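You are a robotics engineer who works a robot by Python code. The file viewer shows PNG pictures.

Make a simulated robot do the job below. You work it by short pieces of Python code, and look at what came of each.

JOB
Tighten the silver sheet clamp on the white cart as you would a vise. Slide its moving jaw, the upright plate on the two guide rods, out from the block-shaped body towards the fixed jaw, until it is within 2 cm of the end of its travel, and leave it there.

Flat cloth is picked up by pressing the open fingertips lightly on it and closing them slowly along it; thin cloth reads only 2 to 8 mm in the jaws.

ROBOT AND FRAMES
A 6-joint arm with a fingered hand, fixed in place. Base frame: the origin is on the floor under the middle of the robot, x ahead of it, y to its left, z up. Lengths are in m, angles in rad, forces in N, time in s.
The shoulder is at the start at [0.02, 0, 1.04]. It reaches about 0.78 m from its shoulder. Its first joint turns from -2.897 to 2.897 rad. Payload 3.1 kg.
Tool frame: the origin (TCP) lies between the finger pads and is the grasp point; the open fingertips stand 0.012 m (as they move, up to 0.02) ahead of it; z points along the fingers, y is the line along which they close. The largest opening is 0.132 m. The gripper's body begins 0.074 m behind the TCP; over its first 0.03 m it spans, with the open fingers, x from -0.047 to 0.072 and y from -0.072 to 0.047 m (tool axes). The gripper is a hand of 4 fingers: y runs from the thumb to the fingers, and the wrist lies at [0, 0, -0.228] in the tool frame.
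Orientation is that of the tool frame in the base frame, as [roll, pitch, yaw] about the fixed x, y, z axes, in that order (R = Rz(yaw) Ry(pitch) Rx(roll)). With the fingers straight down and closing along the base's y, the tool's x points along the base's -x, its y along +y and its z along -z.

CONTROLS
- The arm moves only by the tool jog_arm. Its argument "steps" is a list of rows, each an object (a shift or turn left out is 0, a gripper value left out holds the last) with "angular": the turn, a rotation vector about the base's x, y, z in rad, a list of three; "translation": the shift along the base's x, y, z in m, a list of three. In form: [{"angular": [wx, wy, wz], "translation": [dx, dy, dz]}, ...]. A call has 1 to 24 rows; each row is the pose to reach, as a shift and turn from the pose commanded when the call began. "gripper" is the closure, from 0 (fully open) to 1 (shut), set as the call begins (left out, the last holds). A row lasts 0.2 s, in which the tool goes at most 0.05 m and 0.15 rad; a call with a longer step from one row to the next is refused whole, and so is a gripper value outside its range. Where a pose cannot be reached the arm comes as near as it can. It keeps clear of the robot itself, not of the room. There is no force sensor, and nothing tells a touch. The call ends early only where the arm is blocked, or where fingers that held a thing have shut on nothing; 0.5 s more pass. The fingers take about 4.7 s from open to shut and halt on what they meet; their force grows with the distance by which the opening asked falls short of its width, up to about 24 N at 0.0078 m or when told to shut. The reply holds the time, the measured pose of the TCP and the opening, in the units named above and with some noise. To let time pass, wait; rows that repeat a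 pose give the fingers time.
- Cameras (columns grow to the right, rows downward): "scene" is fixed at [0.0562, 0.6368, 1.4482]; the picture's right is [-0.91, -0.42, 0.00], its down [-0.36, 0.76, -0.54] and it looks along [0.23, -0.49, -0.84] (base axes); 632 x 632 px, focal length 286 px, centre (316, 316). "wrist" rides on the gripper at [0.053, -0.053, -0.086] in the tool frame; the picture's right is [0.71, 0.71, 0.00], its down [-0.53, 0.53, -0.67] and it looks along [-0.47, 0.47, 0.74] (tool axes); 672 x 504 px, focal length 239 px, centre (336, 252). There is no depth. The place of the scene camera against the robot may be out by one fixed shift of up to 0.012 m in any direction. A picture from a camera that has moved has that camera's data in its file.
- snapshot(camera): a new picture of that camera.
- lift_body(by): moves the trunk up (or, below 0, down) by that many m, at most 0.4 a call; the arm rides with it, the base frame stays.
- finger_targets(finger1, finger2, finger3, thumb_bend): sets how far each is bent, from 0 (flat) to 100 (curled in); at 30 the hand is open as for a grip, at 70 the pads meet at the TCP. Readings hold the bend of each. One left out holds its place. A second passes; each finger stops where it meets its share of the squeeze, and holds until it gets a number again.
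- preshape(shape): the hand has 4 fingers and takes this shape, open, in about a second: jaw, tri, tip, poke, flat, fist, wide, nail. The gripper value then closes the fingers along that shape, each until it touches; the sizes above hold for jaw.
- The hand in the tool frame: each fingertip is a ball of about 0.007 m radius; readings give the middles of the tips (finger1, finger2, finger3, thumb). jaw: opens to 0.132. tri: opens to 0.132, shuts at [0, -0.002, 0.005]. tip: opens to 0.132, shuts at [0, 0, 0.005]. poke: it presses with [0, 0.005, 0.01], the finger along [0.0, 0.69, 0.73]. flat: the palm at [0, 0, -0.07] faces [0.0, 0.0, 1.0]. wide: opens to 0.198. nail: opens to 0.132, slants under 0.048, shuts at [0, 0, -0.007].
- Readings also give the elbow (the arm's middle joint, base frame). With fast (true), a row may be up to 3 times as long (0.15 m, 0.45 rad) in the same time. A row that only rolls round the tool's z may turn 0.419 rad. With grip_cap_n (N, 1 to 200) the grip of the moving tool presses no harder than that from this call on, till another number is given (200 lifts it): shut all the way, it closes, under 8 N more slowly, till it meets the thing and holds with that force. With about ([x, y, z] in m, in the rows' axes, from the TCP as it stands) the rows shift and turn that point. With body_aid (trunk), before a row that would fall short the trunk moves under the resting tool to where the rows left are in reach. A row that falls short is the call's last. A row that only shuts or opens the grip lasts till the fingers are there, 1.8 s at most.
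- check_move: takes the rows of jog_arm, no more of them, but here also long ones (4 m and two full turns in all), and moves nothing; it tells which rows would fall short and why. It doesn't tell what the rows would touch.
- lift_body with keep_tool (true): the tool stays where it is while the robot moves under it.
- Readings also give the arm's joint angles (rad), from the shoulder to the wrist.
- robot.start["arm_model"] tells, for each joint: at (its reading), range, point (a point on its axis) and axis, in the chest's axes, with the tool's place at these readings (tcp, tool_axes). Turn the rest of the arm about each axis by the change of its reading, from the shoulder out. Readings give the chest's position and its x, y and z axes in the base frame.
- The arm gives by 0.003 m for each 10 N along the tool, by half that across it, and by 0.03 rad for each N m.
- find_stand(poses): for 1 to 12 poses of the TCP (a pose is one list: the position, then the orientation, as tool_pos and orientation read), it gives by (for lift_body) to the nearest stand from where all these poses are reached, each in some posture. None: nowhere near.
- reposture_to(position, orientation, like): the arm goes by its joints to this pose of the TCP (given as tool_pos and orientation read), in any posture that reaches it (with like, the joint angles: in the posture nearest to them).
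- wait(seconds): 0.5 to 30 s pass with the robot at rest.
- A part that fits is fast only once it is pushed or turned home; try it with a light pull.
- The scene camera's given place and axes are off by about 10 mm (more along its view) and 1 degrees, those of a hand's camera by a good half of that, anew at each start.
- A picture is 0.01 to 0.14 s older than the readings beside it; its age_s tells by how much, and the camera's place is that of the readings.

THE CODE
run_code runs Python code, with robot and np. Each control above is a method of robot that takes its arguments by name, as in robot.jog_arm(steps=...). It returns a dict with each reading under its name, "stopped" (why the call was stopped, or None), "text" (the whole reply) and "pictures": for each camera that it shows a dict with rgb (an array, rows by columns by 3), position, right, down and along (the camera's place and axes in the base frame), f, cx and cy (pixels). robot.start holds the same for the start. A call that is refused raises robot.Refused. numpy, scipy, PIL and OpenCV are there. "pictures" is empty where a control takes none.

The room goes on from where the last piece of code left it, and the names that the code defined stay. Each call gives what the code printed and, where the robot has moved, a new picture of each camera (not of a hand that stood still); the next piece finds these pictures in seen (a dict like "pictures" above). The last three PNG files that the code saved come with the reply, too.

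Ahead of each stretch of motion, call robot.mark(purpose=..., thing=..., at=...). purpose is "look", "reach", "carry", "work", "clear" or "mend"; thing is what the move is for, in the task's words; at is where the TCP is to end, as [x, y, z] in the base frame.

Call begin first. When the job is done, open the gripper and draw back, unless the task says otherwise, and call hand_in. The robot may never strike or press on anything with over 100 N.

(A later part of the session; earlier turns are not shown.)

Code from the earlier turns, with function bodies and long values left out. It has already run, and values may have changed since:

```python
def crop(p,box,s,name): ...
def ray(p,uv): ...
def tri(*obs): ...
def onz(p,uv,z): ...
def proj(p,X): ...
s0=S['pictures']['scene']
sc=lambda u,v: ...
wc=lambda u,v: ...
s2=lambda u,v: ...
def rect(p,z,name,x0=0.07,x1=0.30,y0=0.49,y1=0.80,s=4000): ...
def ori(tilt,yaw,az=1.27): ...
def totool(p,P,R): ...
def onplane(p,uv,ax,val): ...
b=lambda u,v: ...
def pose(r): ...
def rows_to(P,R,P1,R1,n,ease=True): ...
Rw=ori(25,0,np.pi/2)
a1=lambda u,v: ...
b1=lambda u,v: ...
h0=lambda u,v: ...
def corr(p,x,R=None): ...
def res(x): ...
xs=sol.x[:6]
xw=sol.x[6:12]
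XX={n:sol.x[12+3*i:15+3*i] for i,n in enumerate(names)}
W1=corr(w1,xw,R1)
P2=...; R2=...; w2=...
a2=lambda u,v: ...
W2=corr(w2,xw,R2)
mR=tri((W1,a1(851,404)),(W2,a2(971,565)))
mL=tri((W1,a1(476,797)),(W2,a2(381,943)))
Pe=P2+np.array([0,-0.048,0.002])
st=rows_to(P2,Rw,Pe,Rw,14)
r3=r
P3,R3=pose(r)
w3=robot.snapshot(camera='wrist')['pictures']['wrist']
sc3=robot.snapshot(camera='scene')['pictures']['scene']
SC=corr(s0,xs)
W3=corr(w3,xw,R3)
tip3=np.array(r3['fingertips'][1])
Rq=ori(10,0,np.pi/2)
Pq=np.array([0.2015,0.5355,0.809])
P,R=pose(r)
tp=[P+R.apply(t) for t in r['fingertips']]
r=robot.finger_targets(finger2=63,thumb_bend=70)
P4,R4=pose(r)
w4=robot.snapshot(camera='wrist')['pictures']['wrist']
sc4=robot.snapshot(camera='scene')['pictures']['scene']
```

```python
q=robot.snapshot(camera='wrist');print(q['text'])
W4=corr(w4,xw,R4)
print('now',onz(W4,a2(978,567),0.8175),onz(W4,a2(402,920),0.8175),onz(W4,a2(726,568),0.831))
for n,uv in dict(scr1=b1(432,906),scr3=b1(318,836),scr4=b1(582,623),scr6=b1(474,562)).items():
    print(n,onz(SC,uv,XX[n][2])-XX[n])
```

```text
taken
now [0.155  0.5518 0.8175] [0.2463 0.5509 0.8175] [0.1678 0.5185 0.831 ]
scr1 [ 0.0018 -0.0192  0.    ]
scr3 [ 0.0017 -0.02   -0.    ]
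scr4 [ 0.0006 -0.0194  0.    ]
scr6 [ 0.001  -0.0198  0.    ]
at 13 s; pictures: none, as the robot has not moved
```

```python
r=robot.finger_targets(finger2=63,thumb_bend=76);print(r['text']);r5=r
P5,R5=pose(r);print([P5+R5.apply(t) for t in r['fingertips']])
w5=robot.snapshot(camera='wrist')['pictures']['wrist'];sc5=robot.snapshot(camera='scene')['pictures']['scene']
crop(w5,(200,80,520,400),4,'a.png')
crop(sc5,(170,340,350,545),6,'b.png')
```

```text
time: 13.7
tool_pos: [0.201, 0.5325, 0.8102]
orientation: [2.969, 0.001, -3.14]
opening: 0.0581
shape: fingers
bend: [30.0, 58.0, 30.0, 69.0]
fingertips: [[0.0723, -0.0001, 0.0049], [0.0005, 0.0242, 0.0091], [-0.0722, 0.0, 0.0052], [-0.0001, -0.0111, 0.0053]]
joint angles: [-1.22, 1.159, 0.0, 0.848, 0.073, 0.97, -0.389]
elbow: [0.1089, 0.247, 1.1184]
trunk travel left (down, up): [-0.164, 0.222]
chest position: [0.0009, 0.0018, 1.0389]
chest axes: [[1.0, 0.0, -0.0007], [0.0, 1.0, -0.0019], [0.0007, 0.0019, 1.0]]
[array([0.1287, 0.5331, 0.8053]), array([0.2005, 0.5579, 0.8054]), array([0.2732, 0.5335, 0.8051]), array([0.2011, 0.5225, 0.8031])]
at 14 s; pictures: scene, wrist, a.png, b.png
```

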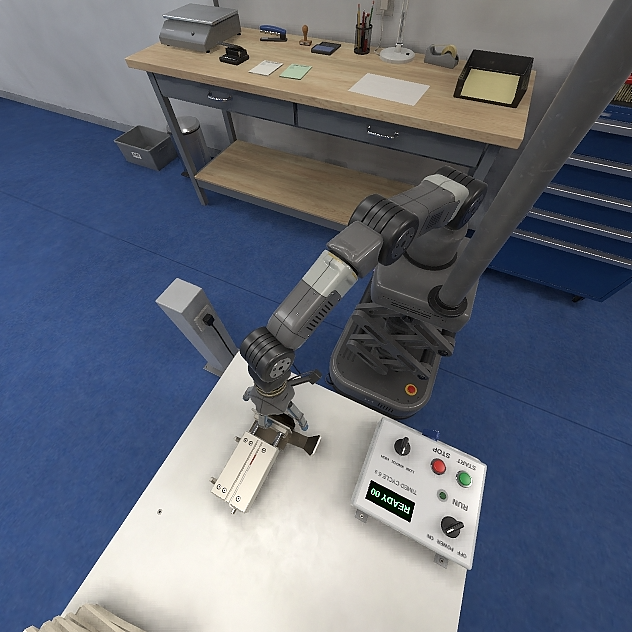

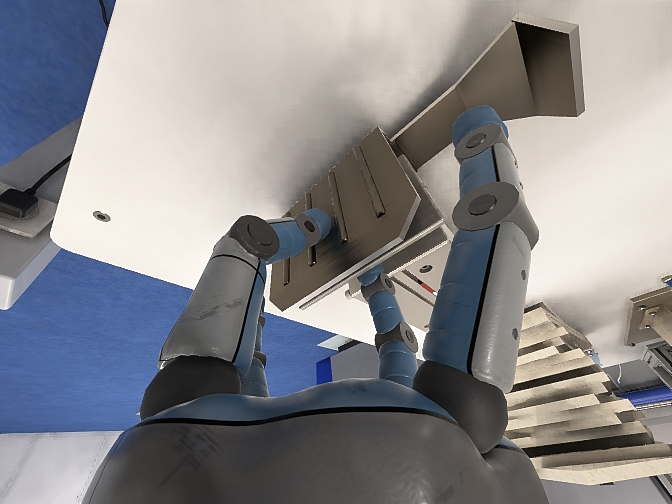

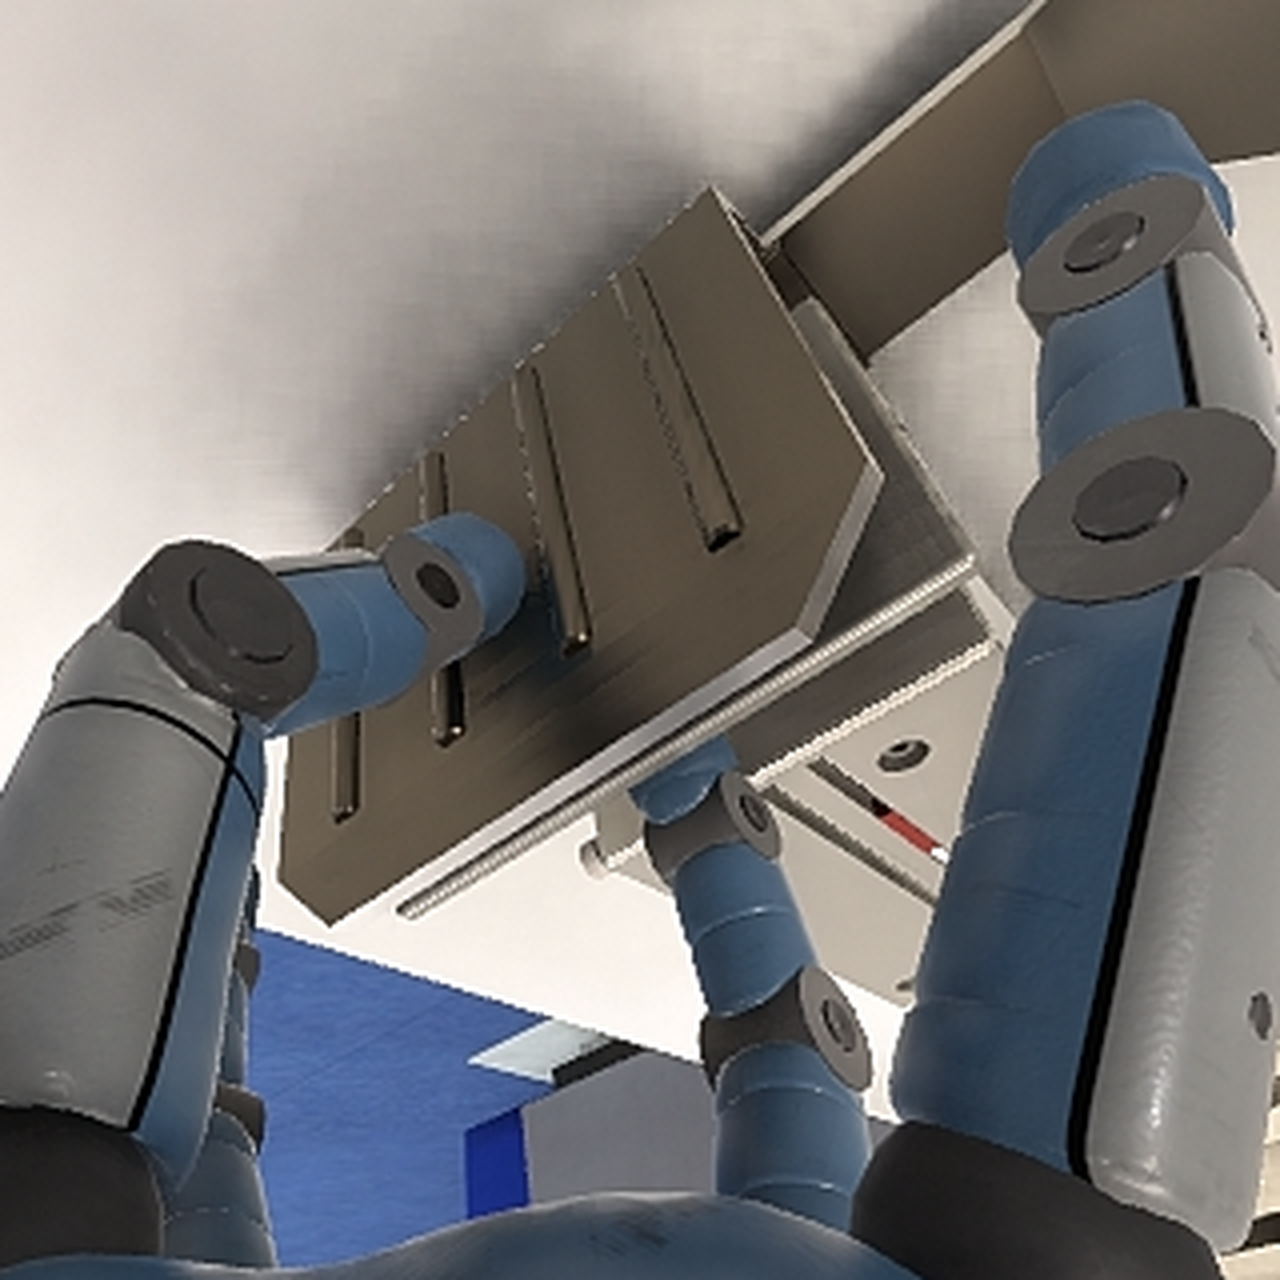

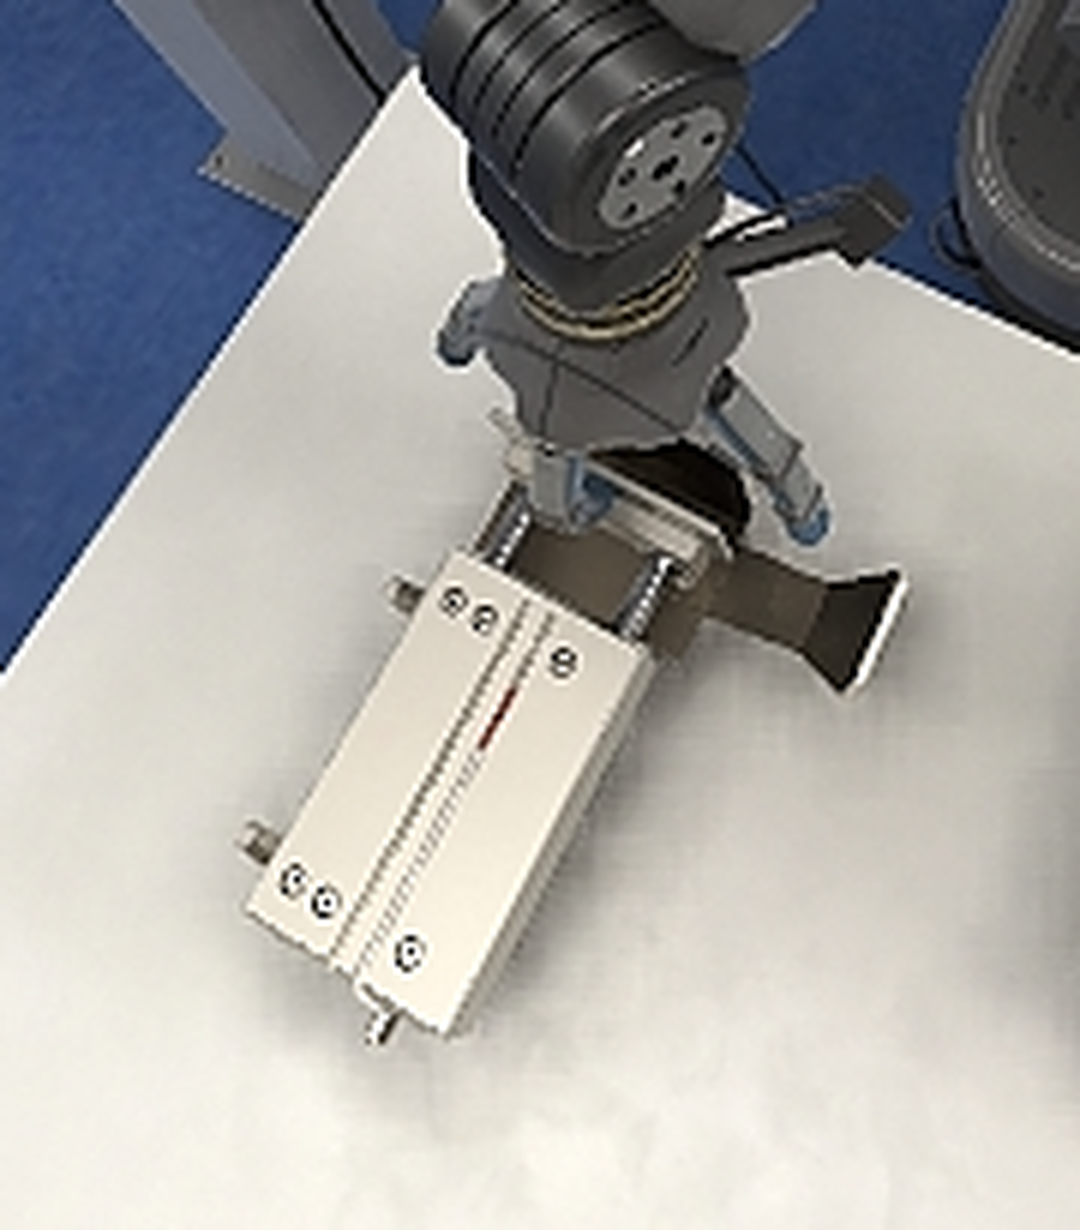

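```python
W5=corr(w5,xw,R5)
print('before',onz(W5,a2(977,562),0.8175),onz(W5,a2(402,916),0.8175),onz(W5,a2(812,642),0.831))
r=robot.finger_targets(finger2=68,thumb_bend=80);print(r['text']);r6=r
P6,R6=pose(r);print([P6+R6.apply(t) for t in r['fingertips']])
w6=robot.snapshot(camera='wrist')['pictures']['wrist'];sc6=robot.snapshot(camera='scene')['pictures']['scene']
crop(w6,(200,80,520,400),4,'a.png')
crop(sc6,(170,340,350,545),6,'b.png')
```

```text
before [0.155  0.5529 0.8175] [0.2466 0.5522 0.8175] [0.1681 0.5336 0.831 ]
time: 14.6
tool_pos: [0.2011, 0.5329, 0.8105]
orientation: [2.967, -0.001, -3.139]
opening: 0.0576
shape: fingers
bend: [30.0, 61.0, 30.0, 71.0]
fingertips: [[0.0723, -0.0001, 0.0049], [0.0003, 0.0195, 0.0077], [-0.0722, 0.0, 0.0052], [-0.0005, -0.002, 0.0025]]
joint angles: [-1.22, 1.159, 0.0, 0.848, 0.073, 0.969, -0.389]
elbow: [0.1089, 0.247, 1.1184]
trunk travel left (down, up): [-0.164, 0.222]
chest position: [0.0009, 0.0019, 1.0389]
chest axes: [[1.0, 0.0, -0.0007], [0.0, 1.0, -0.0019], [0.0007, 0.0019, 1.0]]
[array([0.1288, 0.5335, 0.8057]), array([0.2007, 0.5534, 0.8063]), array([0.2733, 0.534 , 0.8053]), array([0.2016, 0.5314, 0.8077])]
at 15 s; pictures: scene, wrist, a.png, b.png
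```

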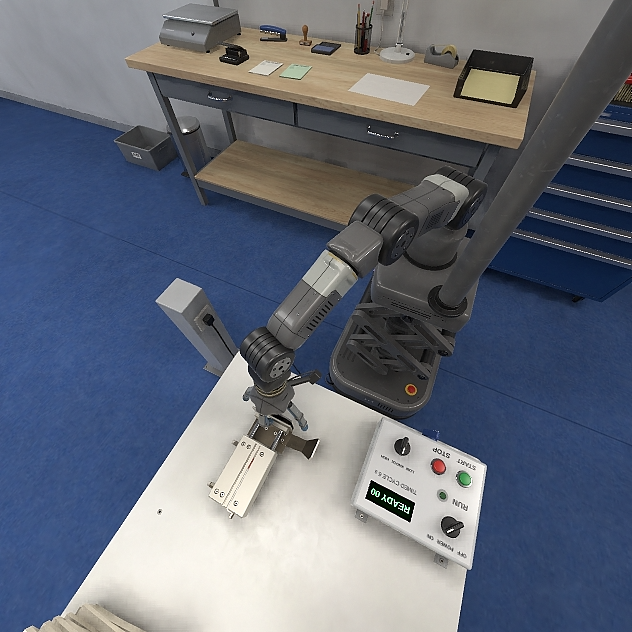

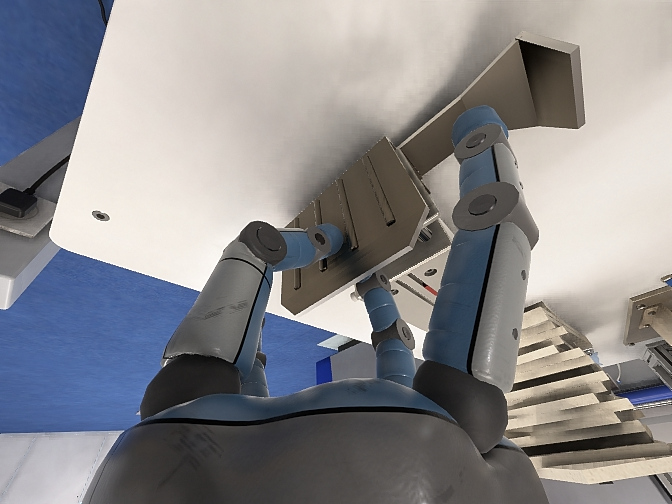

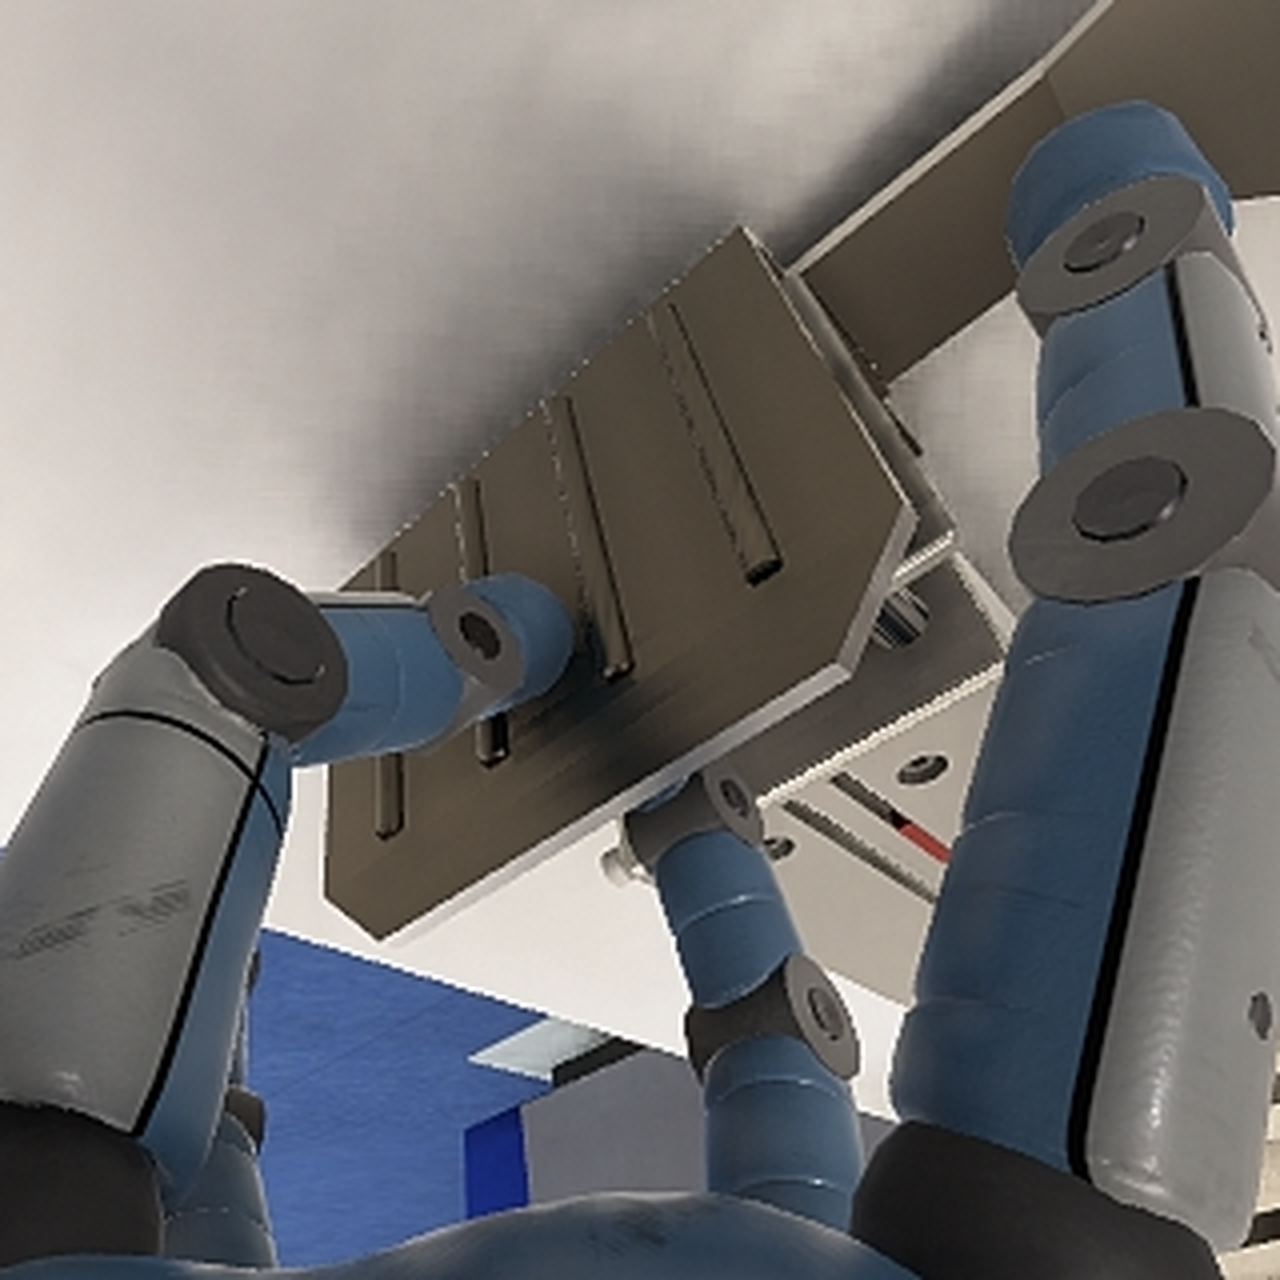

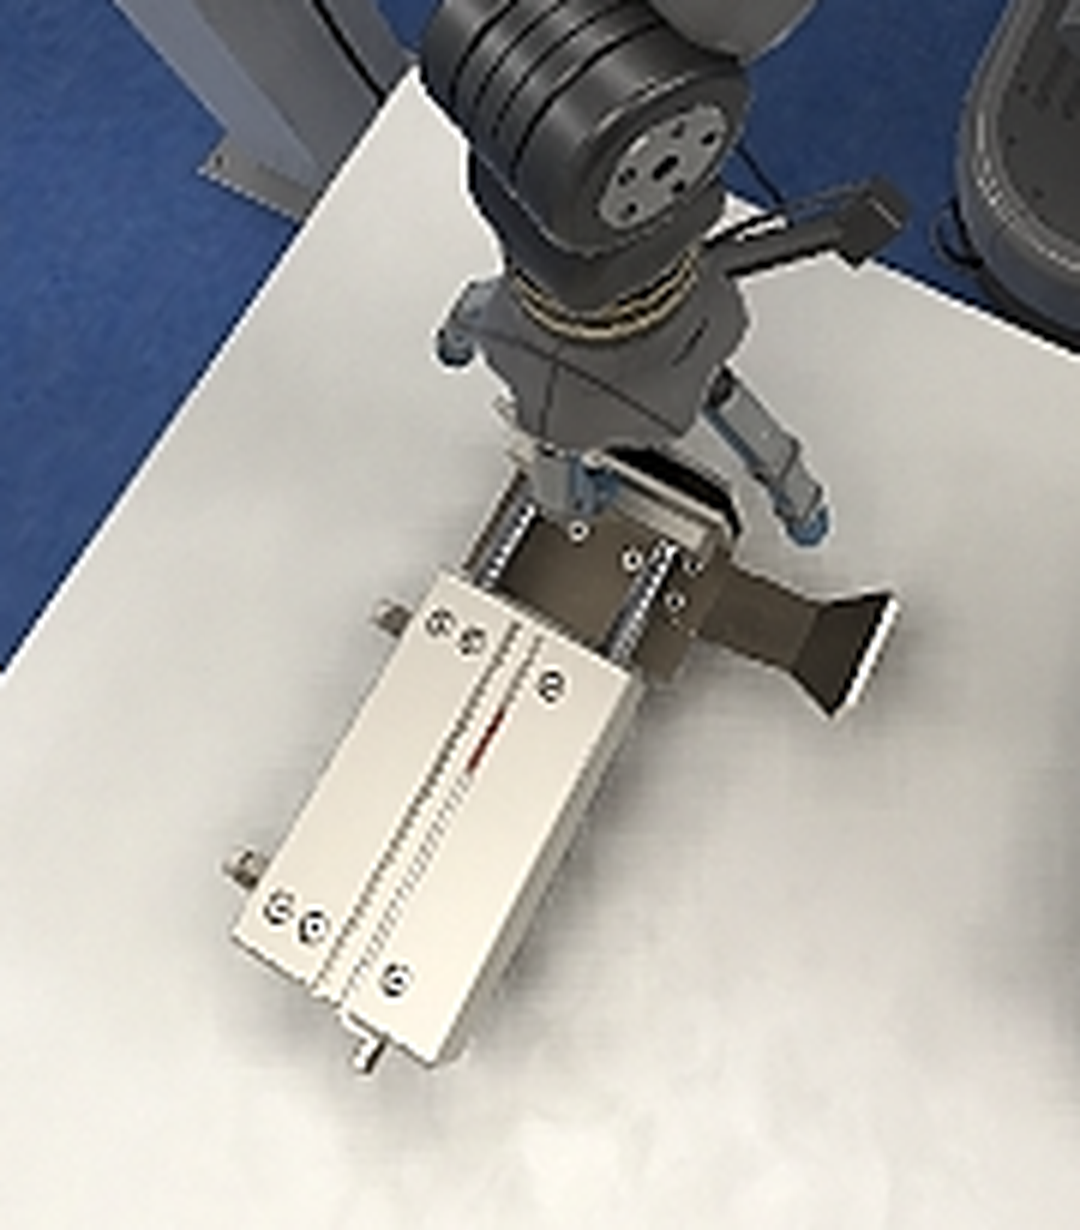

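```python
W6=corr(w6,xw,R6)
print('held',onz(W6,a2(957,537),0.8175),onz(W6,a2(853,677),0.831))
Pu=P6+np.array([0.0,-0.09,0.15])
robot.mark(purpose='clear',thing='sheet clamp',at=Pu.tolist())
r=robot.finger_targets(finger2=30,thumb_bend=30);print(r['bend'],r['fingertips'])
assert r['fingertips'][1][1]>0.055 and r['fingertips'][3][1]<-0.04
n=9;st=[]
for i in range(1,n+1):
    s=(1-np.cos(np.pi*i/n))/2
    st.append({'translation':[0,-0.09*s**2,0.15*s]})
r=robot.jog_arm(steps=st);print(r['text']);r7=r
P7,R7=pose(r)
w7=robot.snapshot(camera='wrist')['pictures']['wrist'];sc7=robot.snapshot(camera='scene')['pictures']['scene']
crop(w7,(230,30,430,230),6,'a.png')
crop(sc7,(170,340,350,545),6,'b.png')
```

```text
held [0.1549 0.5485 0.8175] [0.1683 0.5417 0.831 ]
[30.0, 35.0, 30.0, 35.0] [[0.0723, -0.0001, 0.0049], [0.0, 0.0619, 0.0103], [-0.0722, 0.0, 0.0052], [0.0001, -0.0608, 0.0081]]
time: 18.0
tool_pos: [0.2012, 0.444, 0.9598]
orientation: [2.967, -0.001, -3.139]
opening: 0.0874
shape: fingers
bend: [30.0, 30.0, 30.0, 30.0]
fingertips: [[0.0723, -0.0001, 0.0049], [-0.0001, 0.0727, 0.0049], [-0.0722, 0.0, 0.0052], [0.0005, -0.0729, 0.0045]]
joint angles: [-1.15, 0.571, 0.0, 1.379, 0.084, 1.033, -0.459]
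elbow: [0.0941, 0.161, 1.2515]
joints allow a turn about the tool's z of: [3.316, -2.443]
trunk travel left (down, up): [-0.164, 0.222]
chest position: [0.0008, 0.0017, 1.0389]
chest axes: [[1.0, 0.0, -0.0005], [0.0, 1.0, -0.0017], [0.0005, 0.0017, 1.0]]
at 18 s; pictures: scene, wrist, a.png, b.png
```

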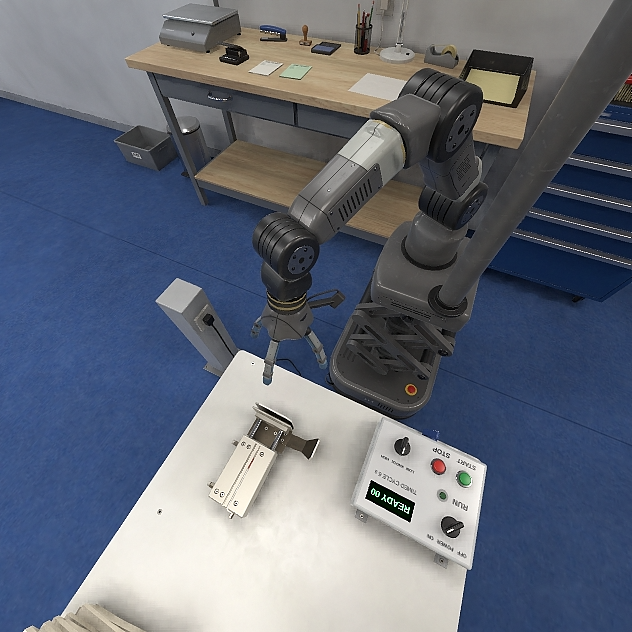

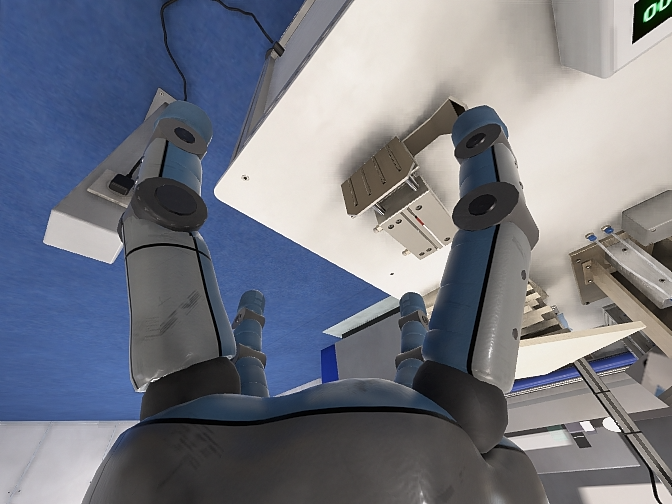

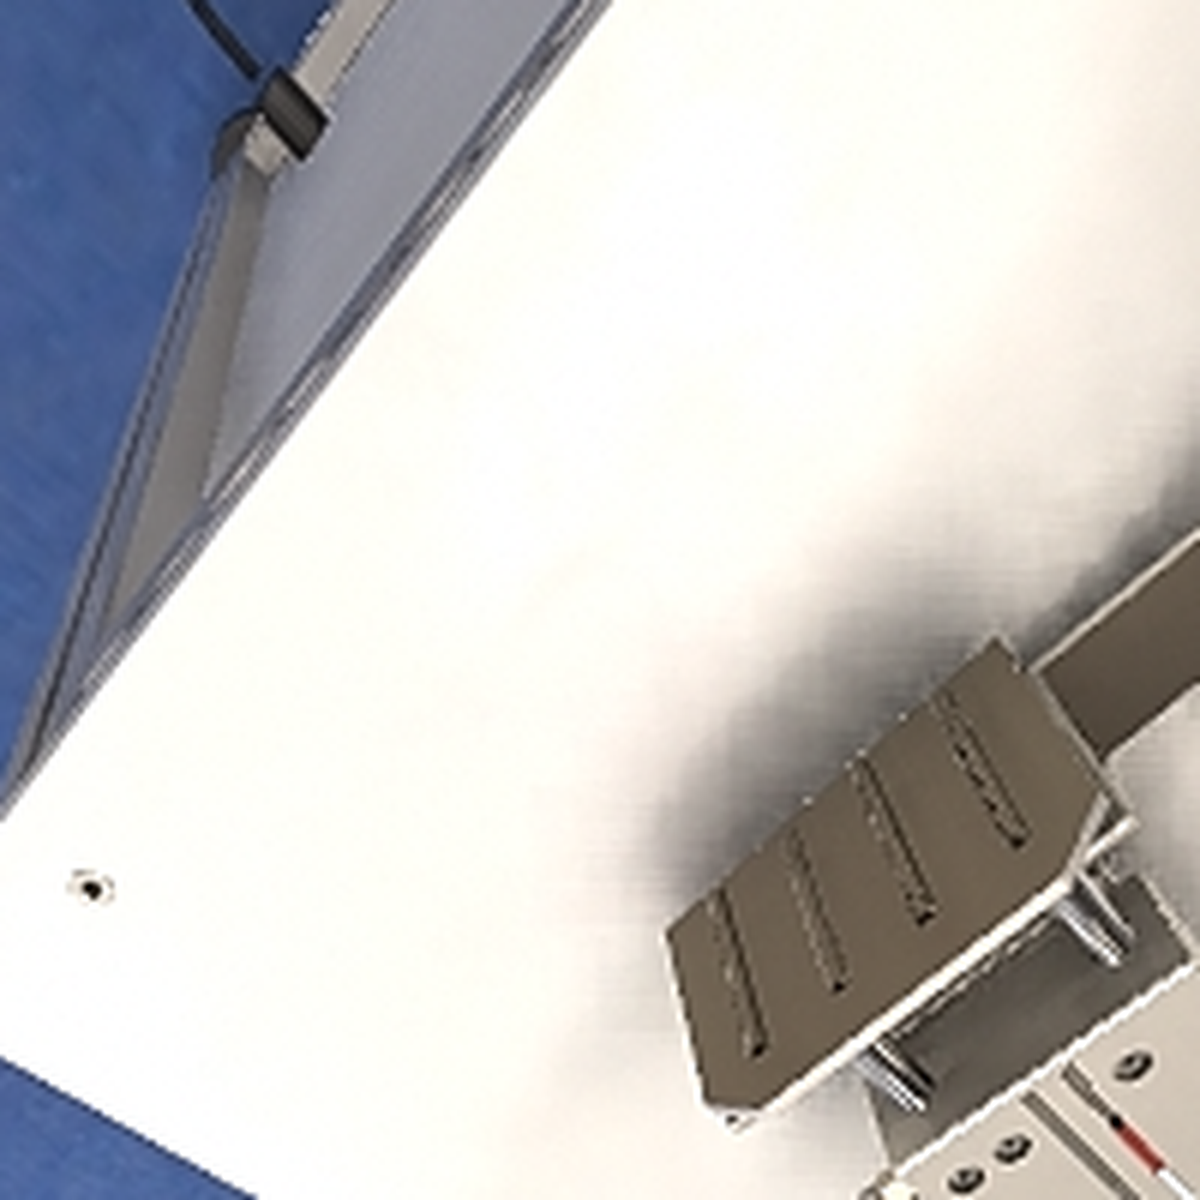

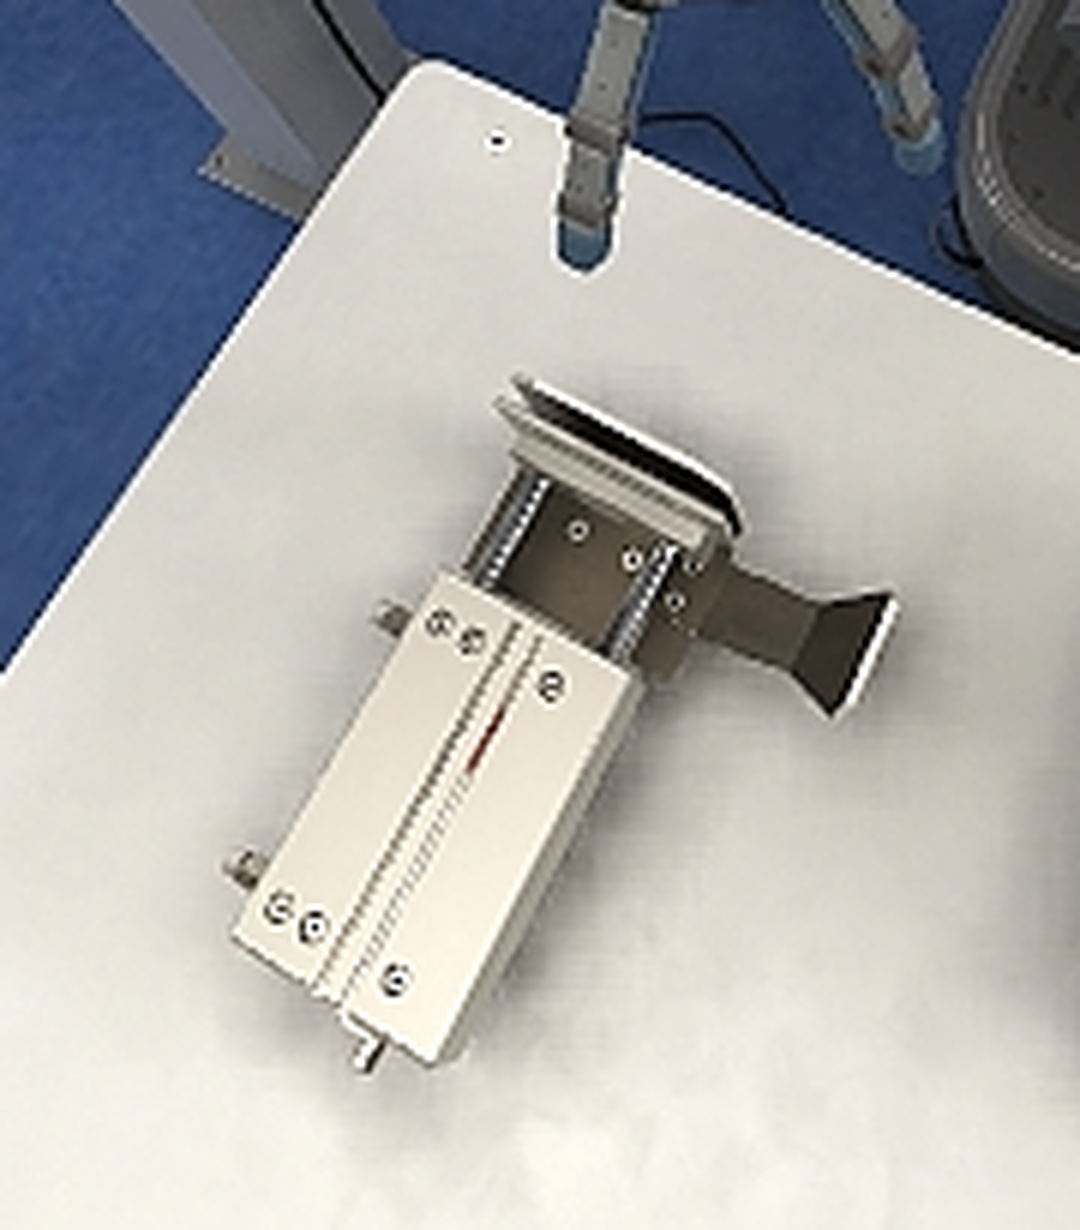

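```python
W7=corr(w7,xw,R7);a7=lambda u,v:(230+u/6,30+v/6)
print('moving plate back',onz(W7,a7(1138,822),0.8175),'fixed inner',onz(W7,a7(1074,880),0.831))
for n,uv in dict(scr1=b1(396,979),scr3=b1(280,909),scr4=b1(552,686),scr6=b1(441,623)).items():
    print(n,onz(SC,uv,XX[n][2])-XX[n])
print('plate shift',onz(SC,b1(497,400),XX['mvL'][2])-XX['mvL'])
```

```text
moving plate back [0.155  0.5494 0.8175] fixed inner [0.1675 0.5401 0.831 ]
scr1 [0.0013 0.0024 0.    ]
scr3 [0.001  0.0022 0.    ]
scr4 [-0.0001  0.0022  0.    ]
scr6 [0.0007 0.0021 0.    ]
plate shift [ 0.0009 -0.04    0.    ]
at 18 s; pictures: none, as the robot has not moved
```

Request:
hand_in()

```text
Handed in.
```

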